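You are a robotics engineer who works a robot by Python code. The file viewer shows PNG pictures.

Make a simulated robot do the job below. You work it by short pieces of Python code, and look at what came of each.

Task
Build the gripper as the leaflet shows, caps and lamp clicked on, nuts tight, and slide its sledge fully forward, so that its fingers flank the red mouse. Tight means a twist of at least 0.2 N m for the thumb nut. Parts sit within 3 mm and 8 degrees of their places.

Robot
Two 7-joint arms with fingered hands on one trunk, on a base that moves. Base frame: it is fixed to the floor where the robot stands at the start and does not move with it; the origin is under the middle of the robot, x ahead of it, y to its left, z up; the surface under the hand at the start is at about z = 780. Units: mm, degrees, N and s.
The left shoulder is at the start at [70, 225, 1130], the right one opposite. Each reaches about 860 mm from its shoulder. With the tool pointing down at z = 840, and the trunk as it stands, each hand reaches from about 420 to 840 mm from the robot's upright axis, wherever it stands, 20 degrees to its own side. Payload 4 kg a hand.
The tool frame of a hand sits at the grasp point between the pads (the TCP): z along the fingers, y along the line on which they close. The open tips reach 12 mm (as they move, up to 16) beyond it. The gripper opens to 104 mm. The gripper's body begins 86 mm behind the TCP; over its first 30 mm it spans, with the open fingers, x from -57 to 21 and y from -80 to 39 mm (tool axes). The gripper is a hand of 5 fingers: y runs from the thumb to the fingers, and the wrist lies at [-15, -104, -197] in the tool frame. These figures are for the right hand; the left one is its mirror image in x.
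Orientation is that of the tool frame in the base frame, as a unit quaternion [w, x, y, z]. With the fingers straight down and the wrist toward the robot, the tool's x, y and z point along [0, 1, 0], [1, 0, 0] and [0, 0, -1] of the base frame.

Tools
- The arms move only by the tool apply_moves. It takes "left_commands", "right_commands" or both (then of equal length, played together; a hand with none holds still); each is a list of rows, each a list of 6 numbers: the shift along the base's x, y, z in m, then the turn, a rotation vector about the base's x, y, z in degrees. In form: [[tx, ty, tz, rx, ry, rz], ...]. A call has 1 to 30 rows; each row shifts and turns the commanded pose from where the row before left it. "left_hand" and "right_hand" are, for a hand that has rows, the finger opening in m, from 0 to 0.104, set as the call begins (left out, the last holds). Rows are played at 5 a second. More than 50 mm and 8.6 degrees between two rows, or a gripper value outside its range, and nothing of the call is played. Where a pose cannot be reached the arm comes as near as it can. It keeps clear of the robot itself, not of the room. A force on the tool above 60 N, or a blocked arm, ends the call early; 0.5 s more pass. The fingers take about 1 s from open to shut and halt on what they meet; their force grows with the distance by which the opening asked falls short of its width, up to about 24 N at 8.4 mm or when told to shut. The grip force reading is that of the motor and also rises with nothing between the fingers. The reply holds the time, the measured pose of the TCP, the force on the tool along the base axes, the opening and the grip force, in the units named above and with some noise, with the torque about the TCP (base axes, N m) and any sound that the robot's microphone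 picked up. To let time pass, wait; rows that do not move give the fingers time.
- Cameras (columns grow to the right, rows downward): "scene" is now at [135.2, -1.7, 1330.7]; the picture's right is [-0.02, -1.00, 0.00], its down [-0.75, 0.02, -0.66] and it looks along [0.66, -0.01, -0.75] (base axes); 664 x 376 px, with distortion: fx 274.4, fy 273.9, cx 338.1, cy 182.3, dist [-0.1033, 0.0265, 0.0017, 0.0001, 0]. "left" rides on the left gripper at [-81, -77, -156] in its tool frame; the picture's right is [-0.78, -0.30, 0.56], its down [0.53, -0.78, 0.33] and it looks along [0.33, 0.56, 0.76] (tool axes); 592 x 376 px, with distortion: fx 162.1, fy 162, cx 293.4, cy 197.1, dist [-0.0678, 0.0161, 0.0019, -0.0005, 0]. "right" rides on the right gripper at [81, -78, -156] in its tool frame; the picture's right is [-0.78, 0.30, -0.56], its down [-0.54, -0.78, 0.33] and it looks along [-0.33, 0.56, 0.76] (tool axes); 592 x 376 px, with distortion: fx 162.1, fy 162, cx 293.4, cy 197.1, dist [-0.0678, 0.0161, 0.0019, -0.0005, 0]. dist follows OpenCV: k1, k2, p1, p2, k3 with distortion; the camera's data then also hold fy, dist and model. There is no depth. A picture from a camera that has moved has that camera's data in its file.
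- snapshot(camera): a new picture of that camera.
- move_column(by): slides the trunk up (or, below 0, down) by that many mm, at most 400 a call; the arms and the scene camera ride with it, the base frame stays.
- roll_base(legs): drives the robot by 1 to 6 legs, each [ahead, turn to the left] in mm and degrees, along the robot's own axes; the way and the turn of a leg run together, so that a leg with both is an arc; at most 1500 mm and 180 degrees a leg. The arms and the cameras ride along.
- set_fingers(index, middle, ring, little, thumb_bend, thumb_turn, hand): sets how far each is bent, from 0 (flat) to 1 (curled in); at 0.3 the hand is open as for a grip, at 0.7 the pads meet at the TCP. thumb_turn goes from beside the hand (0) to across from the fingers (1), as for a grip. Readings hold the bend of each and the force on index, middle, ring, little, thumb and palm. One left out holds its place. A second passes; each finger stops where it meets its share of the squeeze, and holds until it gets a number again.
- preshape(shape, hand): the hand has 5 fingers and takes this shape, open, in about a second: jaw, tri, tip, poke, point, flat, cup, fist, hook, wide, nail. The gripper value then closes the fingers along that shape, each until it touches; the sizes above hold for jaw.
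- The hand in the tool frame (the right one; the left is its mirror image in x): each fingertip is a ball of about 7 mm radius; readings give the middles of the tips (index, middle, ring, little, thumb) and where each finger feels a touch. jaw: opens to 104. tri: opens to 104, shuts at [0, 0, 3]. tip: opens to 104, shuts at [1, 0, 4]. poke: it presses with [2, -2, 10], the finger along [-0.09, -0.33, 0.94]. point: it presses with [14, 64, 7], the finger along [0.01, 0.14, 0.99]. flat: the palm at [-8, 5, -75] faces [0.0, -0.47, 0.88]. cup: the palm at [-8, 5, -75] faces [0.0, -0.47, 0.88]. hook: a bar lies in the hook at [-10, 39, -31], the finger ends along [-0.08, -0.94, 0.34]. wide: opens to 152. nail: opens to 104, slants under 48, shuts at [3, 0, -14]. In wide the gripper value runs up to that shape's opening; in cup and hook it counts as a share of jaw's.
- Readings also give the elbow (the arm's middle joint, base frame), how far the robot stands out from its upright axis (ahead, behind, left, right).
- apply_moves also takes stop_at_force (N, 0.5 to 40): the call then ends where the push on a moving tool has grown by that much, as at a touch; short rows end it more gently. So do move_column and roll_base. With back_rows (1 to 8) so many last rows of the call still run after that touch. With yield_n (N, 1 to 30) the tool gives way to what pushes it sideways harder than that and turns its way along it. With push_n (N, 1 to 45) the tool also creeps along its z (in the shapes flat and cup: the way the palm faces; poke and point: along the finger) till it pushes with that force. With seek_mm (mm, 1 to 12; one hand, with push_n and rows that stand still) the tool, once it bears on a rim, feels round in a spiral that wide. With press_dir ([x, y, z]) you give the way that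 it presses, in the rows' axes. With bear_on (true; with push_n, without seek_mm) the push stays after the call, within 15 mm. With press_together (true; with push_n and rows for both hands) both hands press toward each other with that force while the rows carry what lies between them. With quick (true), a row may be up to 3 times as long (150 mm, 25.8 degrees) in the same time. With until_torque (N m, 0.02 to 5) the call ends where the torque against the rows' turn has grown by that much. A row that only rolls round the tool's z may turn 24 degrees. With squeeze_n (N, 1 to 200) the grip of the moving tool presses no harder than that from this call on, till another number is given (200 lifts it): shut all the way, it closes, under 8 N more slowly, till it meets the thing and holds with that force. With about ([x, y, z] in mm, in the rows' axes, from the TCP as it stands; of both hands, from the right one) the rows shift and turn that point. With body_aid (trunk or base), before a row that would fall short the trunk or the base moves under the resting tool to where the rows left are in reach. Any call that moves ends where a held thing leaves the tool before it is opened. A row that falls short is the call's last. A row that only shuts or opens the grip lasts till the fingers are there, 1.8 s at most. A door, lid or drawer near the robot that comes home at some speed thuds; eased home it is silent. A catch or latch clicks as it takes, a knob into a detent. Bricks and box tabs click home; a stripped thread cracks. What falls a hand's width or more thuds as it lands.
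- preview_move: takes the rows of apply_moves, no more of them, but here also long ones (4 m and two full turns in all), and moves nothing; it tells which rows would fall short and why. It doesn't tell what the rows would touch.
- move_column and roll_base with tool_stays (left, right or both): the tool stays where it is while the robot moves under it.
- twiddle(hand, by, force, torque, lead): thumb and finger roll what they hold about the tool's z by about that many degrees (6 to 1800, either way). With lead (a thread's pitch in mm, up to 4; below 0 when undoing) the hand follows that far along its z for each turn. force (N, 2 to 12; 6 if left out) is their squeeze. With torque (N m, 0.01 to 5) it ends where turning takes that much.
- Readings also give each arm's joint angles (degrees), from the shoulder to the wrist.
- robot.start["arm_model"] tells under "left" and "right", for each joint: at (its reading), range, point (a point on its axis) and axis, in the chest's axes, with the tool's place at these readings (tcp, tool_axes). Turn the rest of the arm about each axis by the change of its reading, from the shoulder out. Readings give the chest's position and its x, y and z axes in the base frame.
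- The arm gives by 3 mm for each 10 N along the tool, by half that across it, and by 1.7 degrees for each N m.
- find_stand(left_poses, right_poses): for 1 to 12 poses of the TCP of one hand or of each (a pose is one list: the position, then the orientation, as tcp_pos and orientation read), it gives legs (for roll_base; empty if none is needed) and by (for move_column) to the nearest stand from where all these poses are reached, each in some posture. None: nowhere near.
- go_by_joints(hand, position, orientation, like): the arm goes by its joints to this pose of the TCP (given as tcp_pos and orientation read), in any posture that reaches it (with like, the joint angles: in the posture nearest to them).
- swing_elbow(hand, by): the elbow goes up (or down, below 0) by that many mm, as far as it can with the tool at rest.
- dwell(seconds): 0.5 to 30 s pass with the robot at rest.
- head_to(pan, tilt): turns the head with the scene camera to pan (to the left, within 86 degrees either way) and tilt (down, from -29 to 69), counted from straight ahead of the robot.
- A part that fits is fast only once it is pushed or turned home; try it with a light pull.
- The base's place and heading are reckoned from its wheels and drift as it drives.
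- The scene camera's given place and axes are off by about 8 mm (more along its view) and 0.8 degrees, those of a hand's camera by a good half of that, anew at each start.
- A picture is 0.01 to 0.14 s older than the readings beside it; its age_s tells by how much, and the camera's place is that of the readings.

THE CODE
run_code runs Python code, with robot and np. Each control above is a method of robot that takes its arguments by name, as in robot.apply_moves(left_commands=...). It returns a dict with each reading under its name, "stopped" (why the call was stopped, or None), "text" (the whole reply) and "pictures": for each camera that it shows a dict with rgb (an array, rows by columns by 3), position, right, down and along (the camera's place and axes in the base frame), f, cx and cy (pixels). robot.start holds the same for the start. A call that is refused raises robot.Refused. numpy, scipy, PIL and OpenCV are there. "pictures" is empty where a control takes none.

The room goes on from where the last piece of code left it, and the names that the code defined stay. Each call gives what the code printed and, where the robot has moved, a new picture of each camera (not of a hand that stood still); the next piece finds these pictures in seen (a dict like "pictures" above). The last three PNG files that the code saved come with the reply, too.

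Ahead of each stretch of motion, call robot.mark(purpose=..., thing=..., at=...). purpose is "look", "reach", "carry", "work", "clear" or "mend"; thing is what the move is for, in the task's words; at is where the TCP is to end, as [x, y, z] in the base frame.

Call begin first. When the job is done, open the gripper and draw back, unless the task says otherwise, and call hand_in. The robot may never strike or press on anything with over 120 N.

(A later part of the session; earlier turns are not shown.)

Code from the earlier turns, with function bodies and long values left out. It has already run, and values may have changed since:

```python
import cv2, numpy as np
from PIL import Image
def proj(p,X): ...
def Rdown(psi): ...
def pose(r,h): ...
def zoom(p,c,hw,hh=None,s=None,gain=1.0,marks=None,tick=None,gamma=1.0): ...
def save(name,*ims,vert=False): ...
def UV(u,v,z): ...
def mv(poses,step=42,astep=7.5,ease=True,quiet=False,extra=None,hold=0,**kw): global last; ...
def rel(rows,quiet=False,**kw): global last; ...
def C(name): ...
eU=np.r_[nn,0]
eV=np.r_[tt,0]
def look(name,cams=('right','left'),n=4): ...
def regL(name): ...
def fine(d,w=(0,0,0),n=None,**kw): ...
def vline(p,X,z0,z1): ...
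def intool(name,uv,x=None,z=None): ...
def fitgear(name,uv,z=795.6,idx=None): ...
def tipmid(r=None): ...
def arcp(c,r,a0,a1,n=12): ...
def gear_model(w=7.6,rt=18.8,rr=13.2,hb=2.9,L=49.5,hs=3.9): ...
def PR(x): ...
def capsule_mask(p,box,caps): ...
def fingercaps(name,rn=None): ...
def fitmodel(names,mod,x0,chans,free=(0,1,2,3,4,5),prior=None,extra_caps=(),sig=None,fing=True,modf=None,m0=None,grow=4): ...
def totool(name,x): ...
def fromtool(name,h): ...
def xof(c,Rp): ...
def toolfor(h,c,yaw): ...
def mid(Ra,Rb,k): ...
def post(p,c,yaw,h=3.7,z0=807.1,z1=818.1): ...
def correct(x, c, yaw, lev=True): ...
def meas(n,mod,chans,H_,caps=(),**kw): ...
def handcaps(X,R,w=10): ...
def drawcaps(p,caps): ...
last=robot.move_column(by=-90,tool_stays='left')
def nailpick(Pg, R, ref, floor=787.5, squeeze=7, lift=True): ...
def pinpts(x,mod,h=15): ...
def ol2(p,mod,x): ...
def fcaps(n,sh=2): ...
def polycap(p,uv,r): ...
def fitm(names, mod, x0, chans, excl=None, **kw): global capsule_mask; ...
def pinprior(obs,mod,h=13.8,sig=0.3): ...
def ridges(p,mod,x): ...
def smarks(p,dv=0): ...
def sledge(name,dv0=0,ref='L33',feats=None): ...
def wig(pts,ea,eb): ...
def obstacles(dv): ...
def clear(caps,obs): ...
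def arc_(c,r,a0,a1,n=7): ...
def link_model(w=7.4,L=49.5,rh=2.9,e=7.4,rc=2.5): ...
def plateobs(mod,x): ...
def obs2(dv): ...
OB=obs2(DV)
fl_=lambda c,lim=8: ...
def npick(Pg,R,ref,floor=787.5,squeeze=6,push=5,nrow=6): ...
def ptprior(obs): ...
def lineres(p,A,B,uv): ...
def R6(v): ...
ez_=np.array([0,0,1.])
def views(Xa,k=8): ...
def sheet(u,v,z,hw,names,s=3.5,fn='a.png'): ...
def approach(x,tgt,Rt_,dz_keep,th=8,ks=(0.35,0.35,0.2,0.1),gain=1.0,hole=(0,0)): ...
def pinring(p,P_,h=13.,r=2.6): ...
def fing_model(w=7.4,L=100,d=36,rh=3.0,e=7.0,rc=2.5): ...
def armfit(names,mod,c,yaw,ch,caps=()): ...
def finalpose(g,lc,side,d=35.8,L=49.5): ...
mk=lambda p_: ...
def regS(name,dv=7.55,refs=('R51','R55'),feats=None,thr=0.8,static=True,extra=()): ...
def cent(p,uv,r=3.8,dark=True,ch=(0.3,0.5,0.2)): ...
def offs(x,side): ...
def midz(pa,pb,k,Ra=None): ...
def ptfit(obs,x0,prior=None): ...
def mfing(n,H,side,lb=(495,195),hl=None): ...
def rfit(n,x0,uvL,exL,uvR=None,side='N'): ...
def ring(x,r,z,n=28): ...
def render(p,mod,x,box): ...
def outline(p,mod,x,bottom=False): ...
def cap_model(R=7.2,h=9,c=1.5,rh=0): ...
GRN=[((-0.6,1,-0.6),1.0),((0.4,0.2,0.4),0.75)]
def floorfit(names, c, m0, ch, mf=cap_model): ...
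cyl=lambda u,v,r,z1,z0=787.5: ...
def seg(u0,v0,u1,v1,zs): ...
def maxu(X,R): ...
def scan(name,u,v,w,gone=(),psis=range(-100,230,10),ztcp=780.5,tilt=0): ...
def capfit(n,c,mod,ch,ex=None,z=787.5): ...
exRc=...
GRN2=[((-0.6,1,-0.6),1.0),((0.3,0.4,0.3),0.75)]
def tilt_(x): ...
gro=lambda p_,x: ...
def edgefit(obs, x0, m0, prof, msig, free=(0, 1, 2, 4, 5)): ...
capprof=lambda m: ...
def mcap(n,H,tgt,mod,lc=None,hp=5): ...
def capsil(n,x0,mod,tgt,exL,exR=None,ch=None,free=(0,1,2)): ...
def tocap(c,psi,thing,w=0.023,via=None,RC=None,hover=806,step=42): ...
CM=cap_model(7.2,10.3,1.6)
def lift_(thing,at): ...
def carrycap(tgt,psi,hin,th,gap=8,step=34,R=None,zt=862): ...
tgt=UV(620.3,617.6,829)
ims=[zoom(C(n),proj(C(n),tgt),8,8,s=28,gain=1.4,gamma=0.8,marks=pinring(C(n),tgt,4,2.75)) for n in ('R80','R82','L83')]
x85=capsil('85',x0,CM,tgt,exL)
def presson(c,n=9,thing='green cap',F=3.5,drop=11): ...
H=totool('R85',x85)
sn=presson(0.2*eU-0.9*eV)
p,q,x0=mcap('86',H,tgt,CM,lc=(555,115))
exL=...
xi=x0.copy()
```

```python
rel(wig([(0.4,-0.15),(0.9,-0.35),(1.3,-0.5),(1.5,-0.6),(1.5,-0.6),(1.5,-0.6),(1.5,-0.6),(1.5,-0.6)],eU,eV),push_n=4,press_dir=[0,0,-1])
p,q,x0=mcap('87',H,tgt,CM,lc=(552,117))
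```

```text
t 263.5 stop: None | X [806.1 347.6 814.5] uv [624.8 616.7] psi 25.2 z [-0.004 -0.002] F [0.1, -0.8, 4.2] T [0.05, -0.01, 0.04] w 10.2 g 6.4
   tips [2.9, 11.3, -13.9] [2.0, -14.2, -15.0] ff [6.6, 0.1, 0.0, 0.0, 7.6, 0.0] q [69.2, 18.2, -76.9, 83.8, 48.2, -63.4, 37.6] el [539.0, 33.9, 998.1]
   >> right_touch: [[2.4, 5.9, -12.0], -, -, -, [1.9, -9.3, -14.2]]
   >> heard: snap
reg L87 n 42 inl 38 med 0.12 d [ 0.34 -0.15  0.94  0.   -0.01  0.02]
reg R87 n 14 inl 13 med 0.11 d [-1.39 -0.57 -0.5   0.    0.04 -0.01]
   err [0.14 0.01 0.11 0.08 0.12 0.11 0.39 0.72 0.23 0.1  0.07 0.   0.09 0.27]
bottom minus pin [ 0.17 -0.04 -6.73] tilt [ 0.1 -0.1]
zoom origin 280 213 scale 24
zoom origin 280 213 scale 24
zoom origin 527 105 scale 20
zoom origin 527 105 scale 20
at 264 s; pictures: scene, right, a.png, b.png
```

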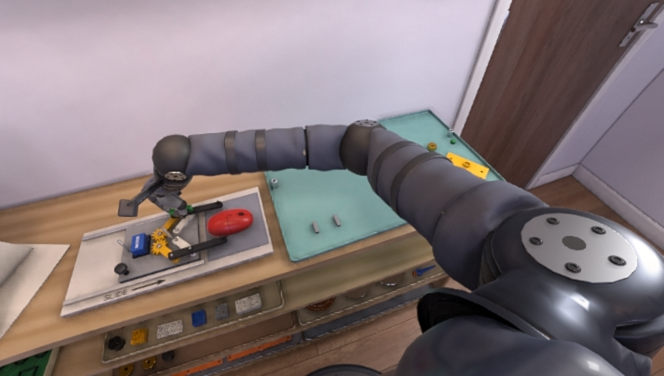

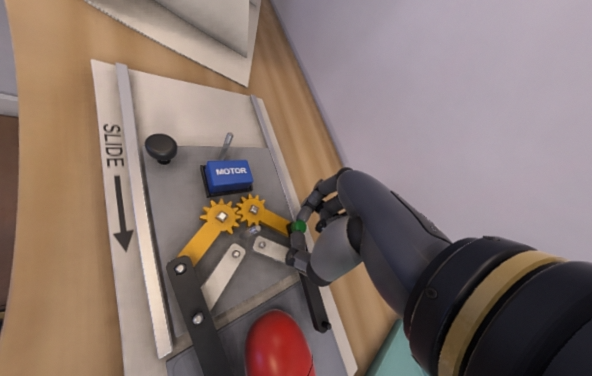

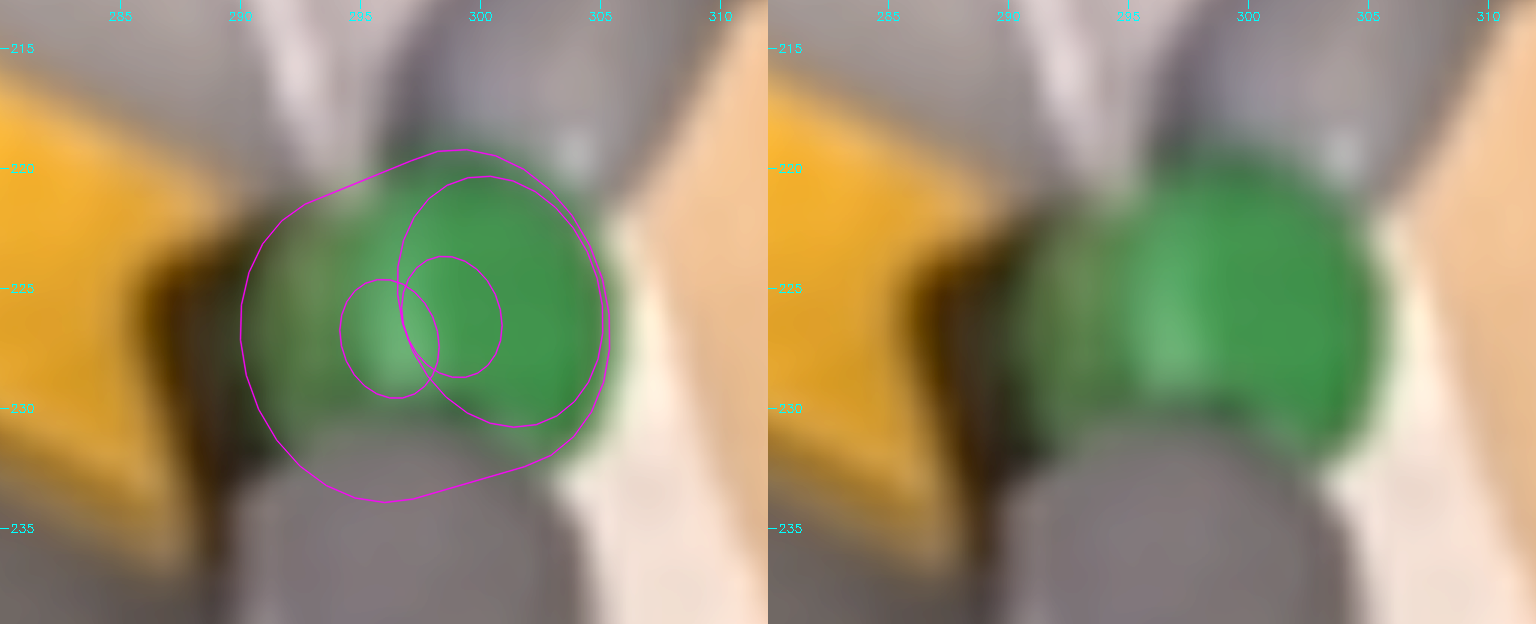

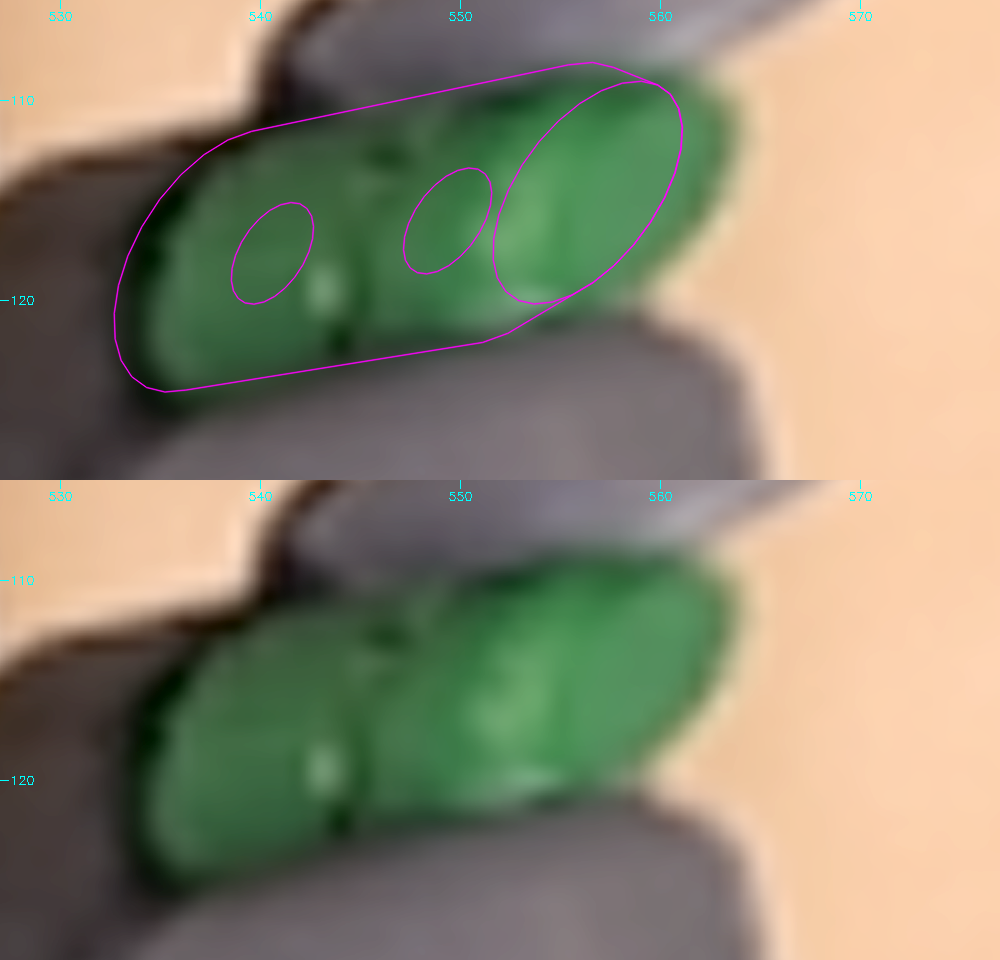

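```python
import inspect
print(views(UV(597.5,22,797),12))
sheet(597.5,22,797,45,views(UV(597.5,22,797),8))
```

```text
['R28', 'R42', 'R41', 'R67', 'R29', 'R27', 'R68', 'R69', 'R66', 'R65', 'R7', 'R8']
at 264 s; pictures: a.png
```

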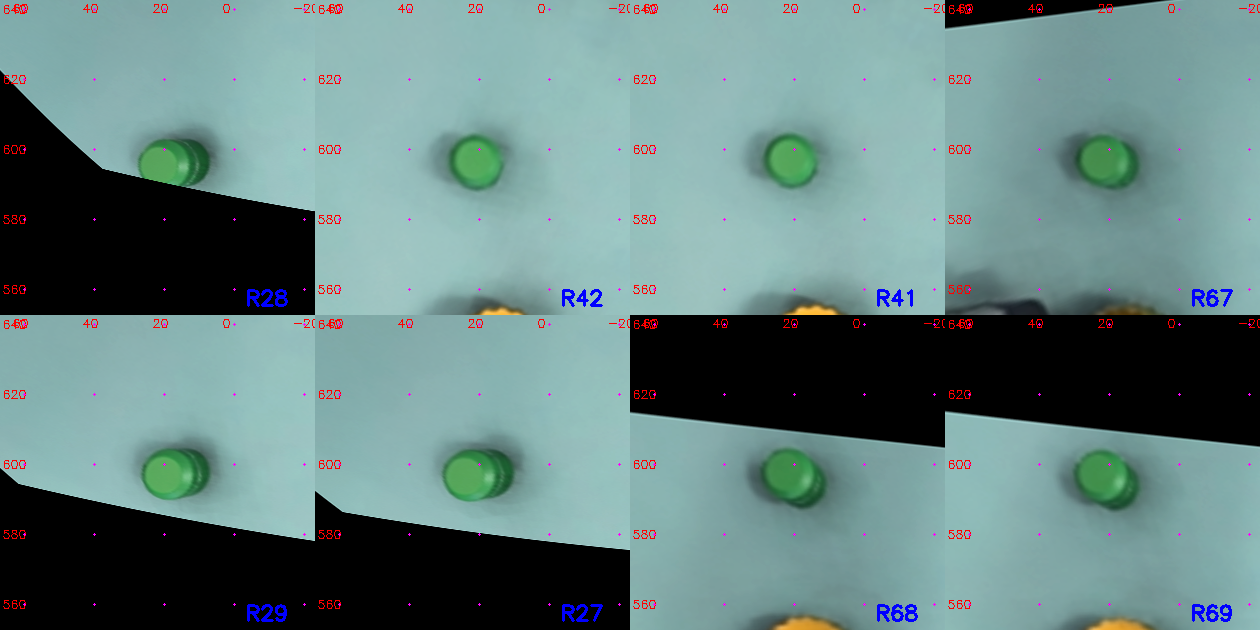

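```python
robot.mark(purpose='clear',thing='green cap',at=[float(v) for v in pose(last,'right')[0]+[0,0,4]])
rel([R6([0,0,1.5]),R6([0,0,1]),R6([0,0,1])],right_hand=0.022)
c=UV(596.8,20.5,0)
way,RC=tocap(c,25,'green cap')
```

```text
t 264.7 stop: None | X [806.1 347.4 814.4] uv [624.8 616.5] psi 25.2 z [-0.004 -0.002] F [0.8, 0.2, -0.4] T [-0.01, 0.02, 0.0] w 21.0 g 0.1
   tips [1.8, 16.6, -14.2] [1.9, -19.1, -15.4] ff [0.1, 0.0, 0.0, 0.0, 0.1, 0.0] q [69.3, 18.1, -76.8, 83.9, 48.3, -63.6, 37.5] el [538.7, 36.5, 997.3]
rows 18 max u [688, 688, 687, 686, 684, 682, 680, 678, 676, 674, 673, 671, 669, 667, 666, 664, 662, 662, 662]
every row is in reach
right fingertips at the last pose, as now bent (base frame): [[579.0, -191.0, 821.0], [564.0, -209.0, 861.0], [569.0, -226.0, 870.0], [574.0, -237.0, 875.0], [546.0, -206.0, 822.0]]
at 265 s; pictures: scene, right
```

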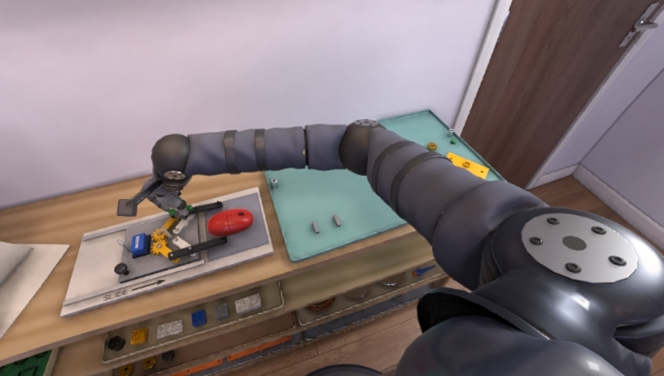

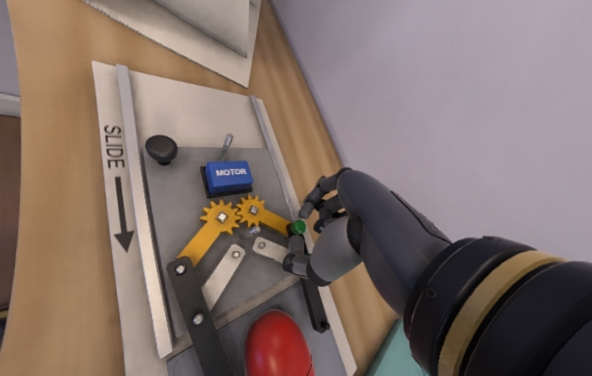

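```python
mv(way,right_hand=0.023)
n='88'; look(n); x=capfit(n,c,CM,GRN)
p=C('R'+n); save('a.png',zoom(p,proj(p,x[:3]),30,24,gain=1.3,marks=outline(p,CM,x)))
q=C('L'+n); save('b.png',zoom(q,proj(q,UV(570,600,825)),70,40,s=8,gain=1.3,gamma=0.8))
```

```text
t 268.7 stop: None | X [ 564.8 -199.9  807.3] uv [598.8  18.9] psi 25.1 z [0.005 0.004] F [-0.1, 0.1, 0.1] T [0.01, 0.01, 0.0] w 22.3 g 0.1
   tips [2.9, 19.2, -13.5] [1.9, -19.1, -15.4] ff [0.0, 0.1, 0.0, 0.1, 0.0, 0.0] q [57.8, 98.2, -81.0, 91.9, 127.4, -40.6, -56.9] el [197.5, -181.8, 1123.3]
fit ['R88'] uv [596.48  22.13 797.8 ] yaw,rx,ry [0. 0. 0.] se [0.33 0.33] m [] cost 5.3
zoom origin 258 204 scale 11
zoom origin 444 117 scale 8
at 269 s; pictures: scene, right, a.png, b.png
```

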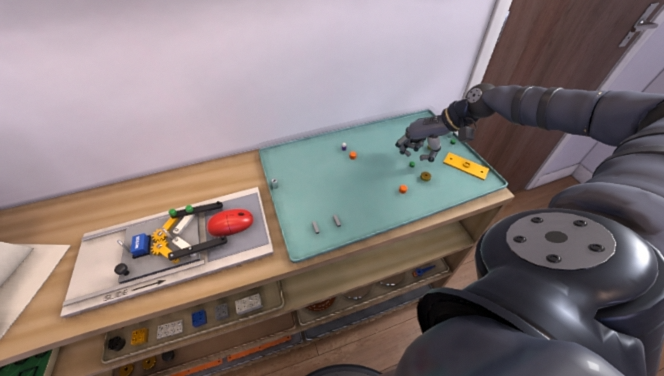

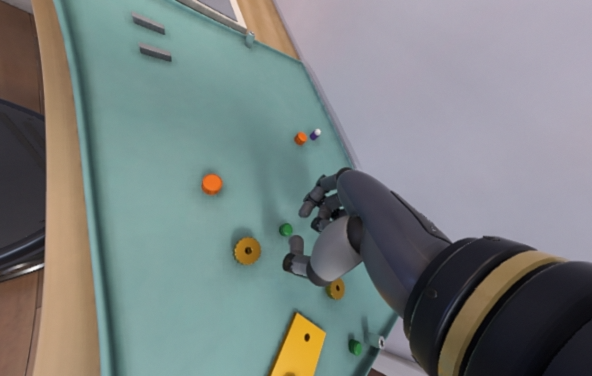

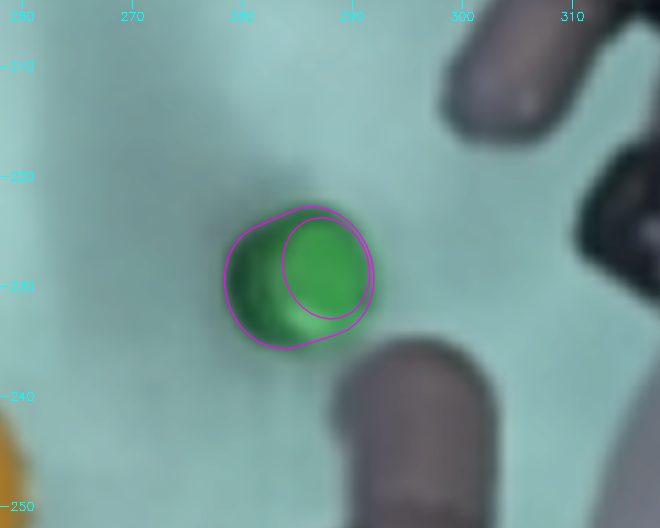

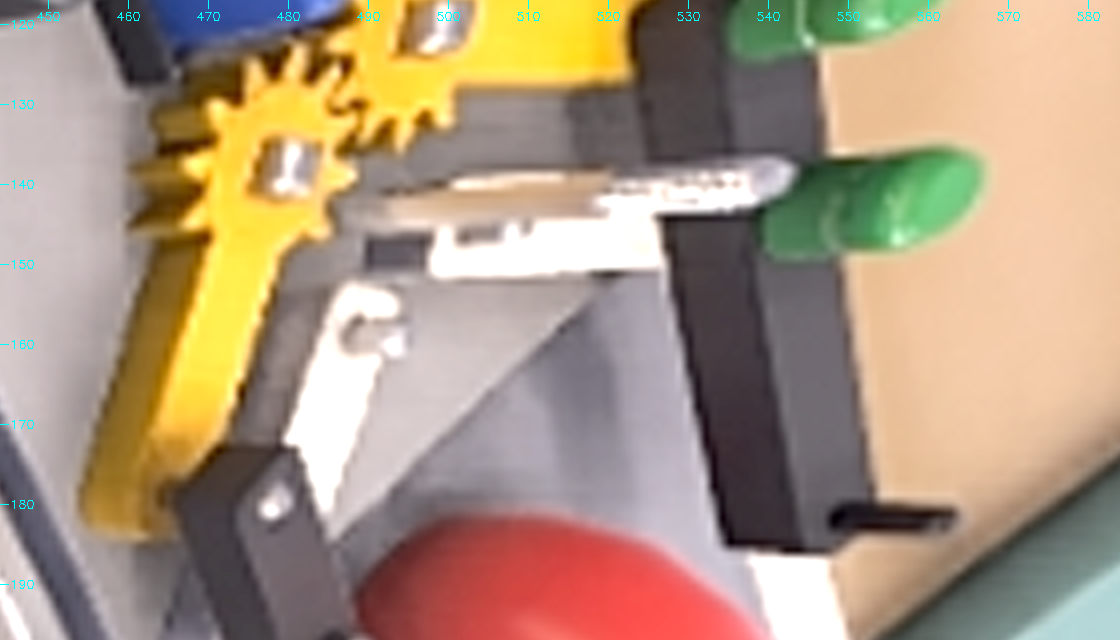

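```python
ok=npick(x[:3],RC,'R'+n)
tgt=UV(514,582,829)
if ok: lift_('green cap',tgt+[0,0,-10])
n='89'; look(n); p=C('R'+n)
hin=[3.2,-1.5,-19.5]
x0=fromtool('R'+n,(np.array(hin),Rdown(0).T))
save('a.png',zoom(p,(296,226),16,13,s=24,gain=1.6,gamma=0.8,marks=outline(p,CM,x0)))
q=regL('L'+n); 
save('b.png',zoom(q,proj(q,UV(514,595,825)),30,25,s=14,gain=1.3,gamma=0.8,marks=pinring(q,UV(514,582,829),5,2.75)+pinring(q,UV(511,618,829),5,2.75)))
print(views(UV(514,582,829),14))
```

```text
move [  0.9   1.3 -29.1] [-0.3  0.3 -0.1]
t 271.1 stop: stopped in row 7 (right hand): the force on the tool changed by as much as was asked; the commanded pose now lies on the row's line, as far along as the tool got | X [ 565.7 -199.2  778.3] uv [599.4  19.9] psi 25.1 z [-0.004 -0.002] F [0.5, 0.1, 1.2] T [0.04, -0.02, -0.01] w 22.5 g 0.1
   tips [2.9, 19.2, -13.5] [1.9, -19.1, -15.4] ff [0.7, 0.0, 0.0, 0.1, 0.0, 0.1] q [56.1, 95.8, -83.4, 90.2, 129.0, -37.0, -59.6] el [210.9, -184.4, 1114.1]
   >> right_touch: [[5.5, 14.0, -7.2], -, -, -, -]
   >> stopped in row 7 (right hand): the force on the tool changed by as much as was asked; the commanded pose now lies on the row's line, as far along as the tool got
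   tips z [791.7 793.8]
t 273.8 stop: None | X [ 564.5 -198.4  777.2] uv [598.   20.2] psi 25.2 z [ 0.001 -0.003] F [1.3, 1.0, 4.2] T [0.04, -0.05, -0.01] w 11.6 g 6.3
   tips [3.2, 11.4, -13.7] [3.0, -14.0, -16.1] ff [9.4, 0.1, 0.0, 0.0, 5.1, 0.0] q [56.0, 95.8, -83.6, 90.2, 129.5, -36.8, -60.1] el [210.9, -184.4, 1114.1]
   >> right_touch: [[3.7, 11.3, -10.0], -, -, -, [3.7, -8.0, -14.6]]
t 274.8 stop: None | X [ 564.1 -198.3  799. ] uv [597.6  20.2] psi 25.1 z [-0.002 -0.003] F [0.0, -0.6, 0.1] T [0.01, 0.0, 0.01] w 10.9 g 5.5
   tips [3.2, 11.4, -13.7] [3.0, -14.0, -16.1] ff [4.2, 0.0, 0.1, 0.0, 4.4, 0.0] q [56.7, 97.4, -80.9, 91.7, 126.8, -39.5, -56.6] el [204.7, -182.1, 1124.5]
   >> right_touch: [[3.8, 6.2, -13.0], -, -, -, [3.2, -7.4, -14.9]]
zoom origin 280 213 scale 24
reg L89 n 41 inl 35 med 0.11 d [ 0.27 -0.15  0.99 -0.   -0.02  0.03]
zoom origin 452 166 scale 14
['R23', 'R24', 'R22', 'R54', 'R81', 'R82', 'R55', 'R21', 'R20', 'R53', 'R80', 'R52', 'R87', 'R86']
at 275 s; pictures: scene, right, a.png, b.png
```

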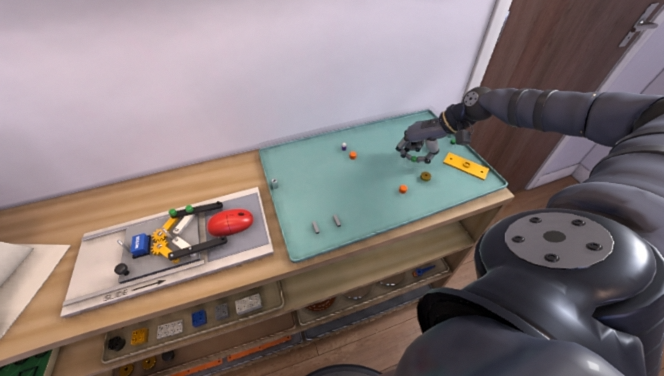

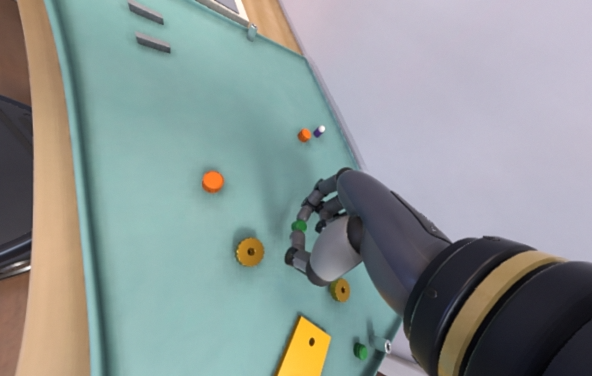

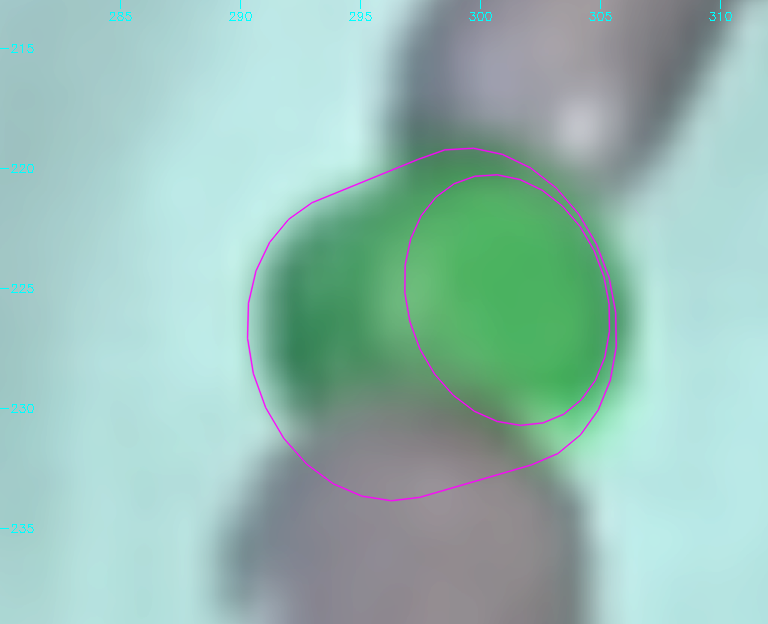

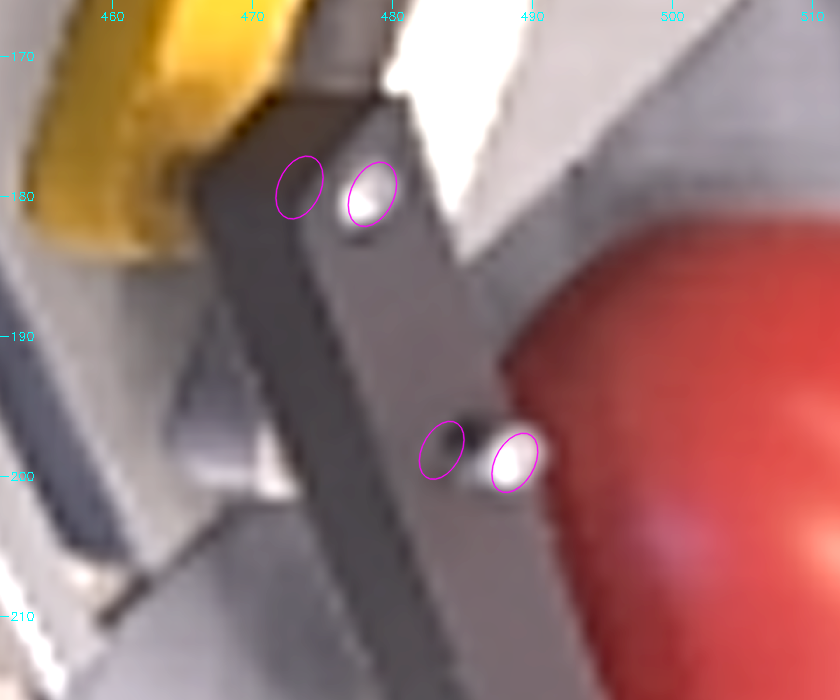

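```python
ims=[]
for nme in ['R87','R86','R81','R82']:
    p=C(nme); ims.append(zoom(p,proj(p,UV(513,600,829)),20,34,s=8,gain=1.5,gamma=0.8,marks=pinring(p,UV(514,582,829),5,2.75)+pinring(p,UV(511,618,829),5,2.75)))
save('a.png',*ims)
xh=fitm(['R89'],CM,x0,GRN2[:1],excl={'R89':exRc},fing=False,free=(0,1),prior=None)
print(totool('R89',xh) )
```

```text
zoom origin 168 258 scale 8
zoom origin 170 258 scale 8
zoom origin 163 203 scale 8
zoom origin 163 203 scale 8
fit ['R89'] uv [597.09  21.5  818.4 ] yaw,rx,ry [25.1 -0.2  0.1] se [0.44 0.38] m [] cost 5.9
(array([  1.75075137,  -0.8354013 , -19.49963315]), array([[-0.,  1., -0.],
       [ 1.,  0., -0.],
       [-0., -0., -1.]]))
at 275 s; pictures: a.png
```

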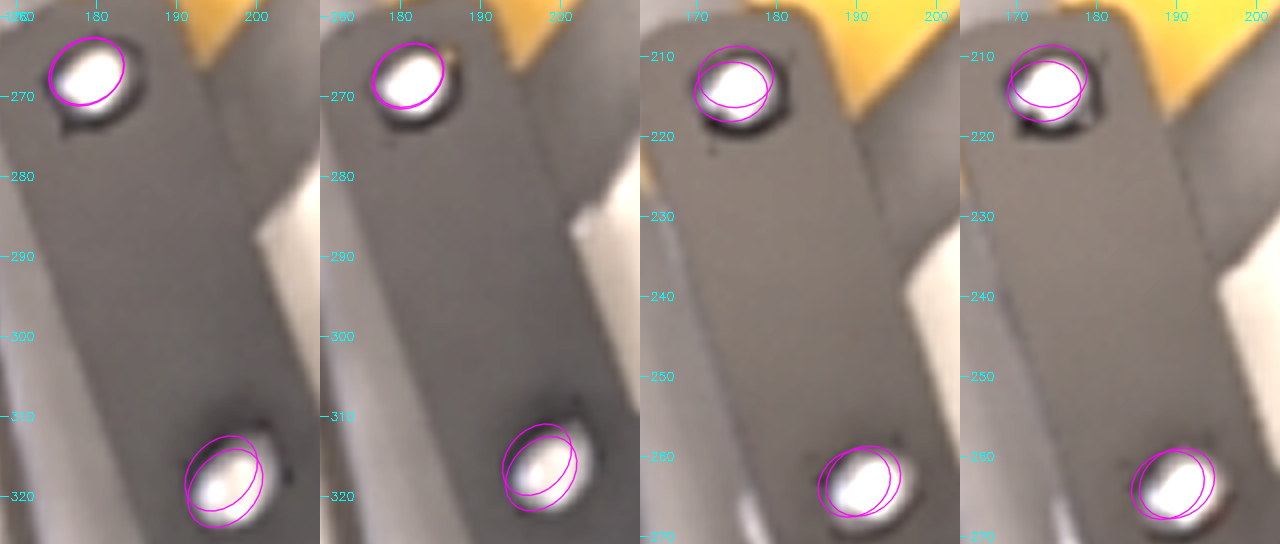

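```python
hin=[2.3,-1.0,-19.5]
print(list(OB.keys()))
for nm,t_ in (('link',UV(514.5,581.8,829)),('gear',UV(511.4,617.2,829))):
    for ps_ in (5,15,25,35,45):
        R_=Rdown(ps_); X_=t_+[0,0,4.5]-R_@np.array(hin)
        print(nm,ps_,np.round(X_[2],1),fl_(clear(handcaps(X_,R_,22),OB),12))
```

```text
['sF', 'sR', 'lN', 'lF', 'pF', 'pN', 'aF', 'aN', 'motor', 'knob', 'gN', 'gF']
link 5 814.0 {}
link 15 814.0 {'lN': (11.5, 1)}
link 25 814.0 {}
link 35 814.0 {'aN': (10.2, 1)}
link 45 814.0 {'aN': (4.9, 1), 'gN': (10.1, 1)}
gear 5 814.0 {'aN': (8.2, 3), 'gN': (6.8, 0)}
gear 15 814.0 {'aN': (8.0, 3), 'gN': (7.8, 0)}
gear 25 814.0 {'sF': (11.0, 11), 'aN': (7.9, 3), 'gN': (6.5, 0)}
gear 35 814.0 {'sF': (9.4, 11), 'aN': (7.7, 3), 'gN': (6.0, 0)}
gear 45 814.0 {'sF': (10.9, 11), 'aN': (7.5, 3), 'gN': (6.3, 0)}
at 275 s; pictures: none, as the robot has not moved
```

```python
tgt=UV(514.5,581.8,829)
way=carrycap(tgt,25,hin,10.3,gap=7); mv(way,step=34)
n='90'; p,q,x0=mcap(n,(np.array(hin),Rdown(0).T),tgt,CM)
```

```text
rows 20 max u [660, 660, 658, 653, 648, 643, 638, 633, 629, 624, 619, 614, 609, 605, 600, 595, 590, 585, 581, 580, 580]
every row is in reach
right fingertips at the last pose, as now bent (base frame): [[703.0, 361.0, 841.0], [694.0, 345.0, 886.0], [700.0, 328.0, 892.0], [704.0, 317.0, 897.0], [680.0, 350.0, 843.0]]
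t 279.3 stop: None | X [693.5 354.7 828.4] uv [517.3 582.4] psi 25.0 z [0.003 0.001] F [-0.4, 0.4, 0.2] T [0.01, 0.0, 0.03] w 9.1 g 6.1
   tips [3.2, 11.1, -14.3] [1.8, -14.0, -15.0] ff [5.1, 0.1, 0.0, 0.0, 5.1, 0.0] q [64.4, 24.4, -76.0, 110.3, 39.9, -76.9, 52.4] el [515.1, 2.2, 974.8]
   >> right_touch: [[2.2, 5.9, -11.3], -, -, -, [2.3, -7.9, -14.4]]
reg L90 n 41 inl 38 med 0.10 d [ 0.32 -0.12  0.97  0.   -0.02  0.03]
reg R90 n 13 inl 13 med 0.08 d [ 0.03 -0.35  0.12 -0.01 -0.01 -0.02]
   err [0.16 0.07 0.08 0.06 0.22 0.1  0.46 0.08 0.02 0.15 0.08 0.14 0.07]
bottom minus pin [0.76 1.85 7.01] tilt [-0. -0.]
zoom origin 280 213 scale 24
zoom origin 280 213 scale 24
zoom origin 476 187 scale 20
zoom origin 476 187 scale 20
at 279 s; pictures: scene, right, a.png, b.png
```

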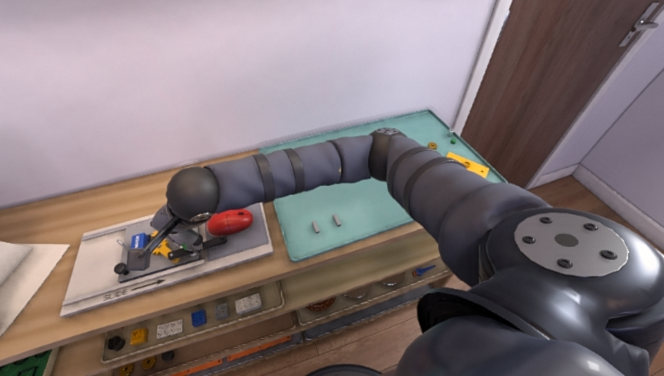

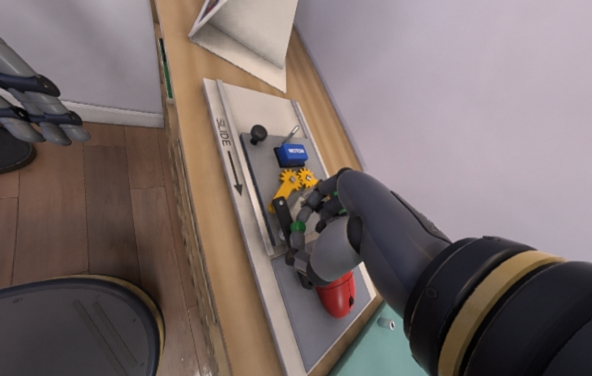

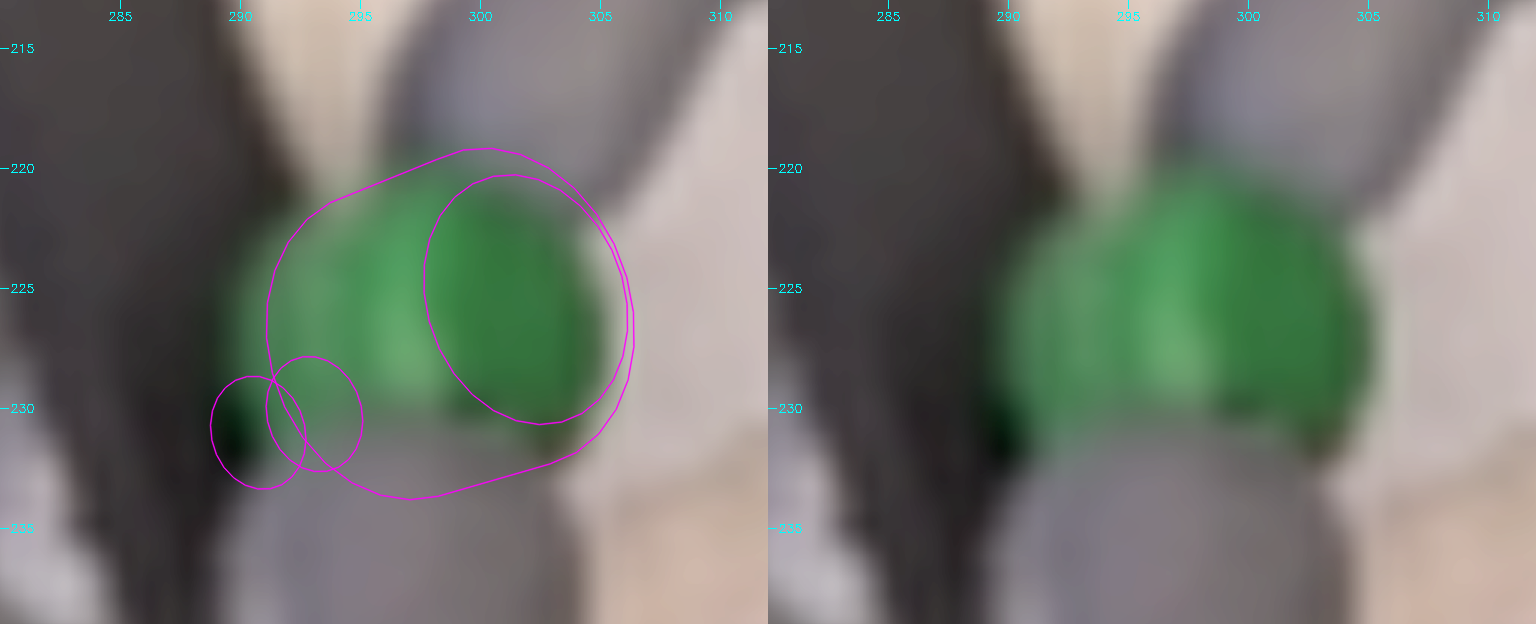

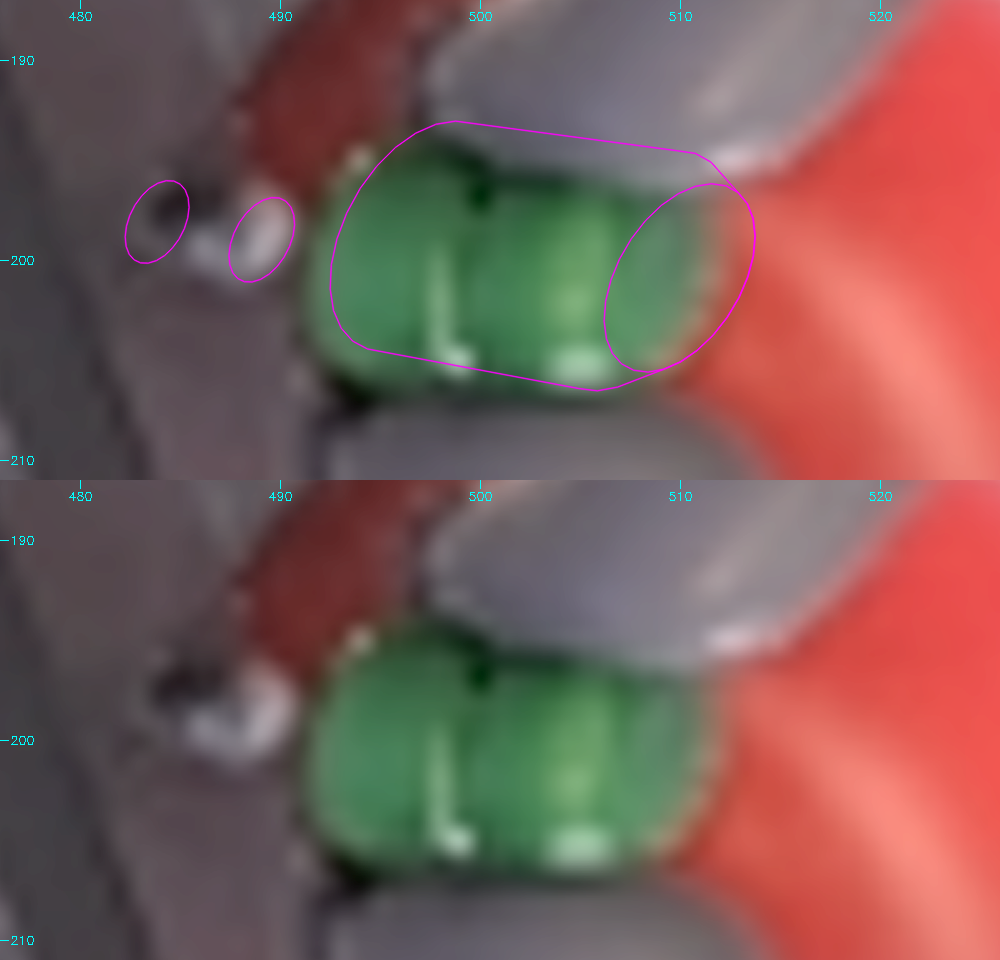

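```python
exL3=[[(497,183),(525,183),(520,192),(513,196.5),(506,197.5),(500,196),(497,194)],[(492,206.5),(500,206.3),(507,206.3),(513,209),(516,215),(490,215)],[(483,195),(490.5,195),(490.5,202),(483,202)]]
x=capsil(n,x0,CM,tgt,exL3)
x2=capsil(n,x0,CM,tgt,exL3,free=(0,1,2,4,5))
x3=capsil(n,x0,CM,tgt,exL3,ch=GRN2,free=(0,1,2,4,5))
for xx in (x,x2,x3): print(totool('R'+n,xx)[0])
lc=proj(q,tgt+[0,0,10])
save('a.png',zoom(p,(296,226),16,13,s=24,gain=1.6,gamma=0.8,marks=outline(p,CM,x)+pinring(p,tgt,5,2.75)),zoom(p,(296,226),16,13,s=24,gain=1.6,gamma=0.8,marks=outline(p,CM,x3)))
save('b.png',zoom(q,lc,25,12,s=20,gain=1.4,gamma=0.8,marks=outline(q,CM,x)+pinring(q,tgt,5,2.75)),zoom(q,lc,25,12,s=20,gain=1.4,gamma=0.8,marks=outline(q,CM,x3)),vert=True)
```

```text
fit ['R90', 'L90'] uv [512.71 583.61 847.28] yaw,rx,ry [25.1 -0.  -0. ] se [0.4  0.52 0.45] m [] cost 20.3
bottom minus pin [-1.78  1.81  7.98] tilt [-0. -0.]
fit ['R90', 'L90'] uv [512.54 584.46 847.75] yaw,rx,ry [25.1 -8.3  3.6] se [0.57 0.61 0.45 3.51 3.8 ] m [] cost 18.6
bottom minus pin [-2.01  1.05  8.57] tilt [0.3 9. ]
fit ['R90', 'L90'] uv [514.23 583.22 845.62] yaw,rx,ry [25.1  1.2  3.9] se [0.37 0.46 0.4  2.8  2.99] m [] cost 62.9
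bottom minus pin [-1.01  1.37  6.35] tilt [4.1 0.3]
[  4.10947518  -2.77687046 -20.47016194]
[  4.8220683   -2.27659009 -20.93310889]
[  2.74432279  -2.01409133 -18.81134355]
zoom origin 280 213 scale 24
zoom origin 280 213 scale 24
zoom origin 476 189 scale 20
zoom origin 476 189 scale 20
at 279 s; pictures: a.png, b.png
```

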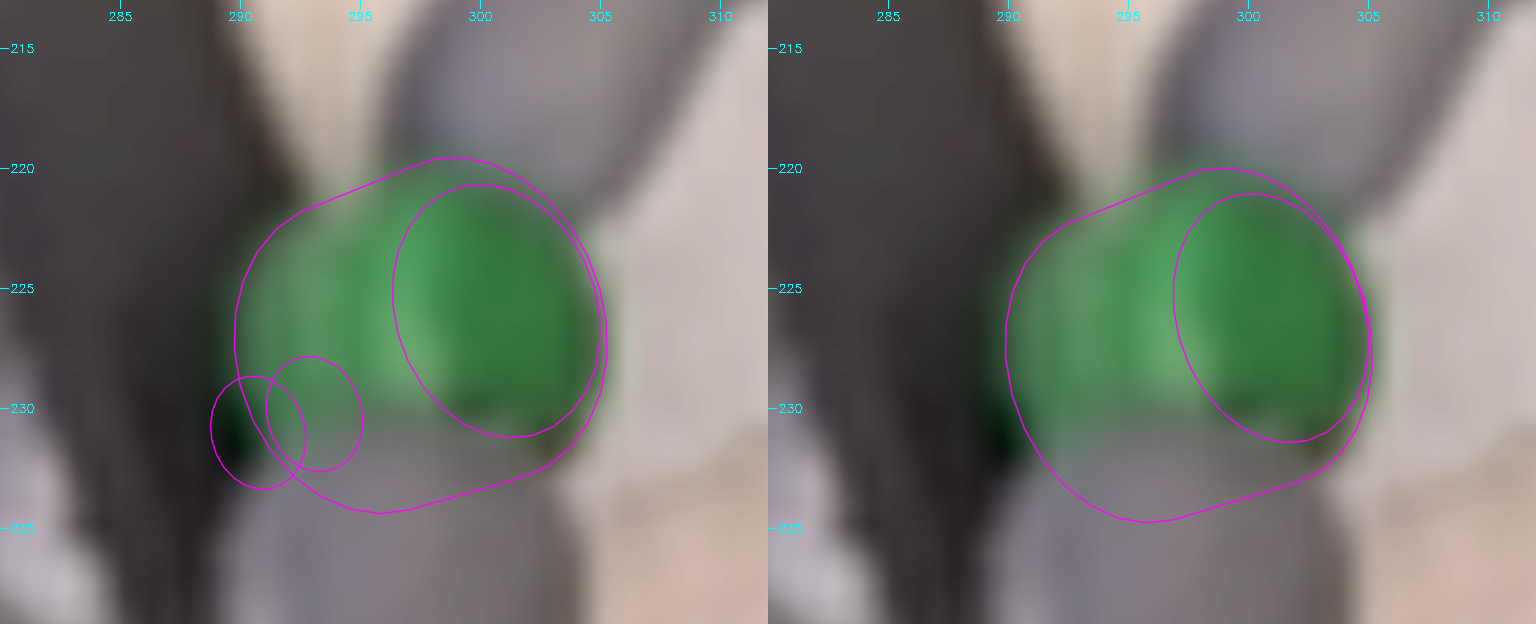

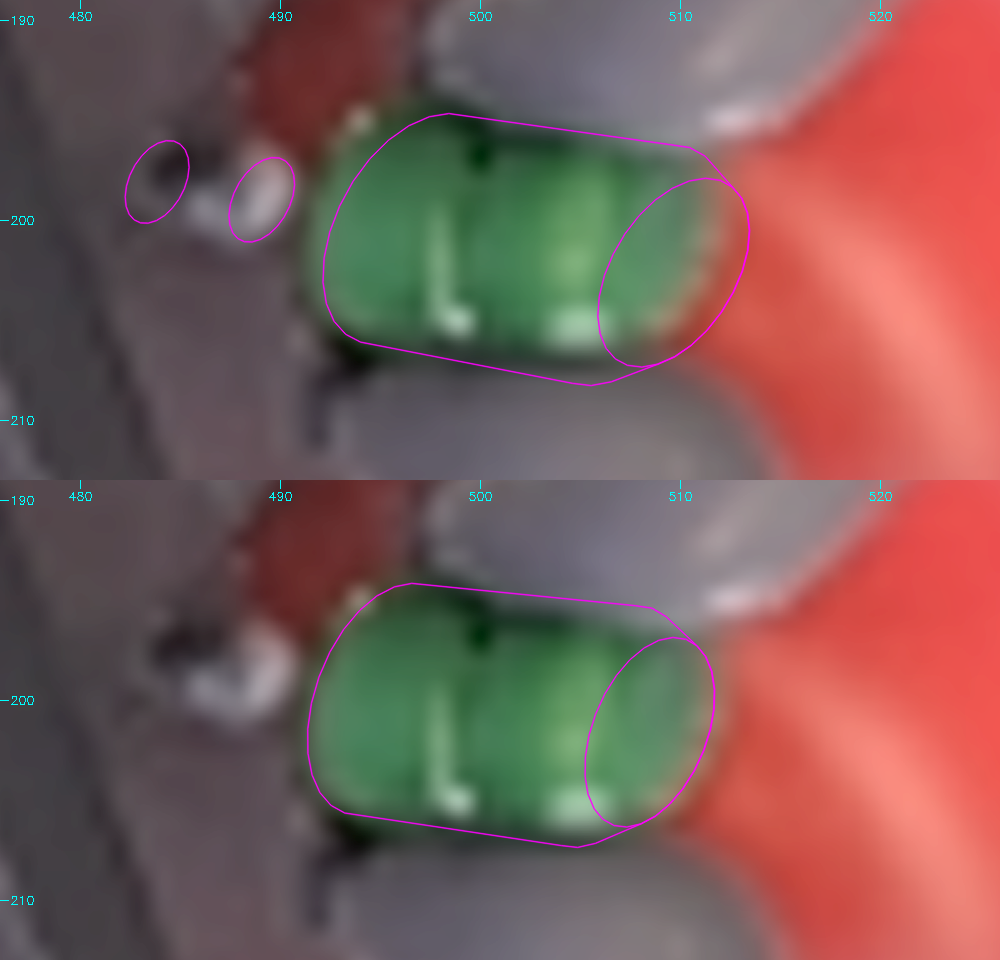

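```python
s_=presson(0.8*eU-1.35*eV); print(s_)
n='91'; H=totool('R90',x3); p,q,x0=mcap(n,H,tgt,CM)
```

```text
t 281.9 stop: stopped in row 11 (right hand): the force on the tool changed by as much as was asked; the commanded pose now lies on the row's line, as far along as the tool got | X [694.5 352.8 815.7] uv [518.9 581. ] psi 25.0 z [0.003 0.001] F [-0.7, 0.7, 0.8] T [0.0, -0.05, -0.01] w 9.4 g 5.5
   tips [3.2, 11.1, -14.3] [3.2, -14.4, -14.3] ff [6.2, 0.1, 0.0, 0.0, 6.0, 0.0] q [63.1, 24.9, -76.5, 109.9, 38.6, -75.5, 52.1] el [512.0, 1.7, 969.3]
   >> right_touch: [[1.8, 5.7, -9.1], -, -, -, [1.5, -9.4, -14.0]]
   >> heard: snap
   >> stopped in row 11 (right hand): the force on the tool changed by as much as was asked; the commanded pose now lies on the row's line, as far along as the tool got
True
reg L91 n 43 inl 39 med 0.15 d [ 0.11 -0.1   1.01  0.01 -0.05  0.04]
reg R91 n 13 inl 13 med 0.08 d [ 0.41 -0.89 -0.24 -0.04 -0.01 -0.03]
   err [0.09 0.02 0.08 0.06 0.14 0.04 0.27 0.03 0.11 0.06 0.05 0.09 0.14]
bottom minus pin [ 0.49 -1.64 -5.33] tilt [4.  0.2]
zoom origin 280 213 scale 24
zoom origin 280 213 scale 24
zoom origin 462 187 scale 20
zoom origin 462 187 scale 20
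at 282 s; pictures: scene, right, a.png, b.png
```

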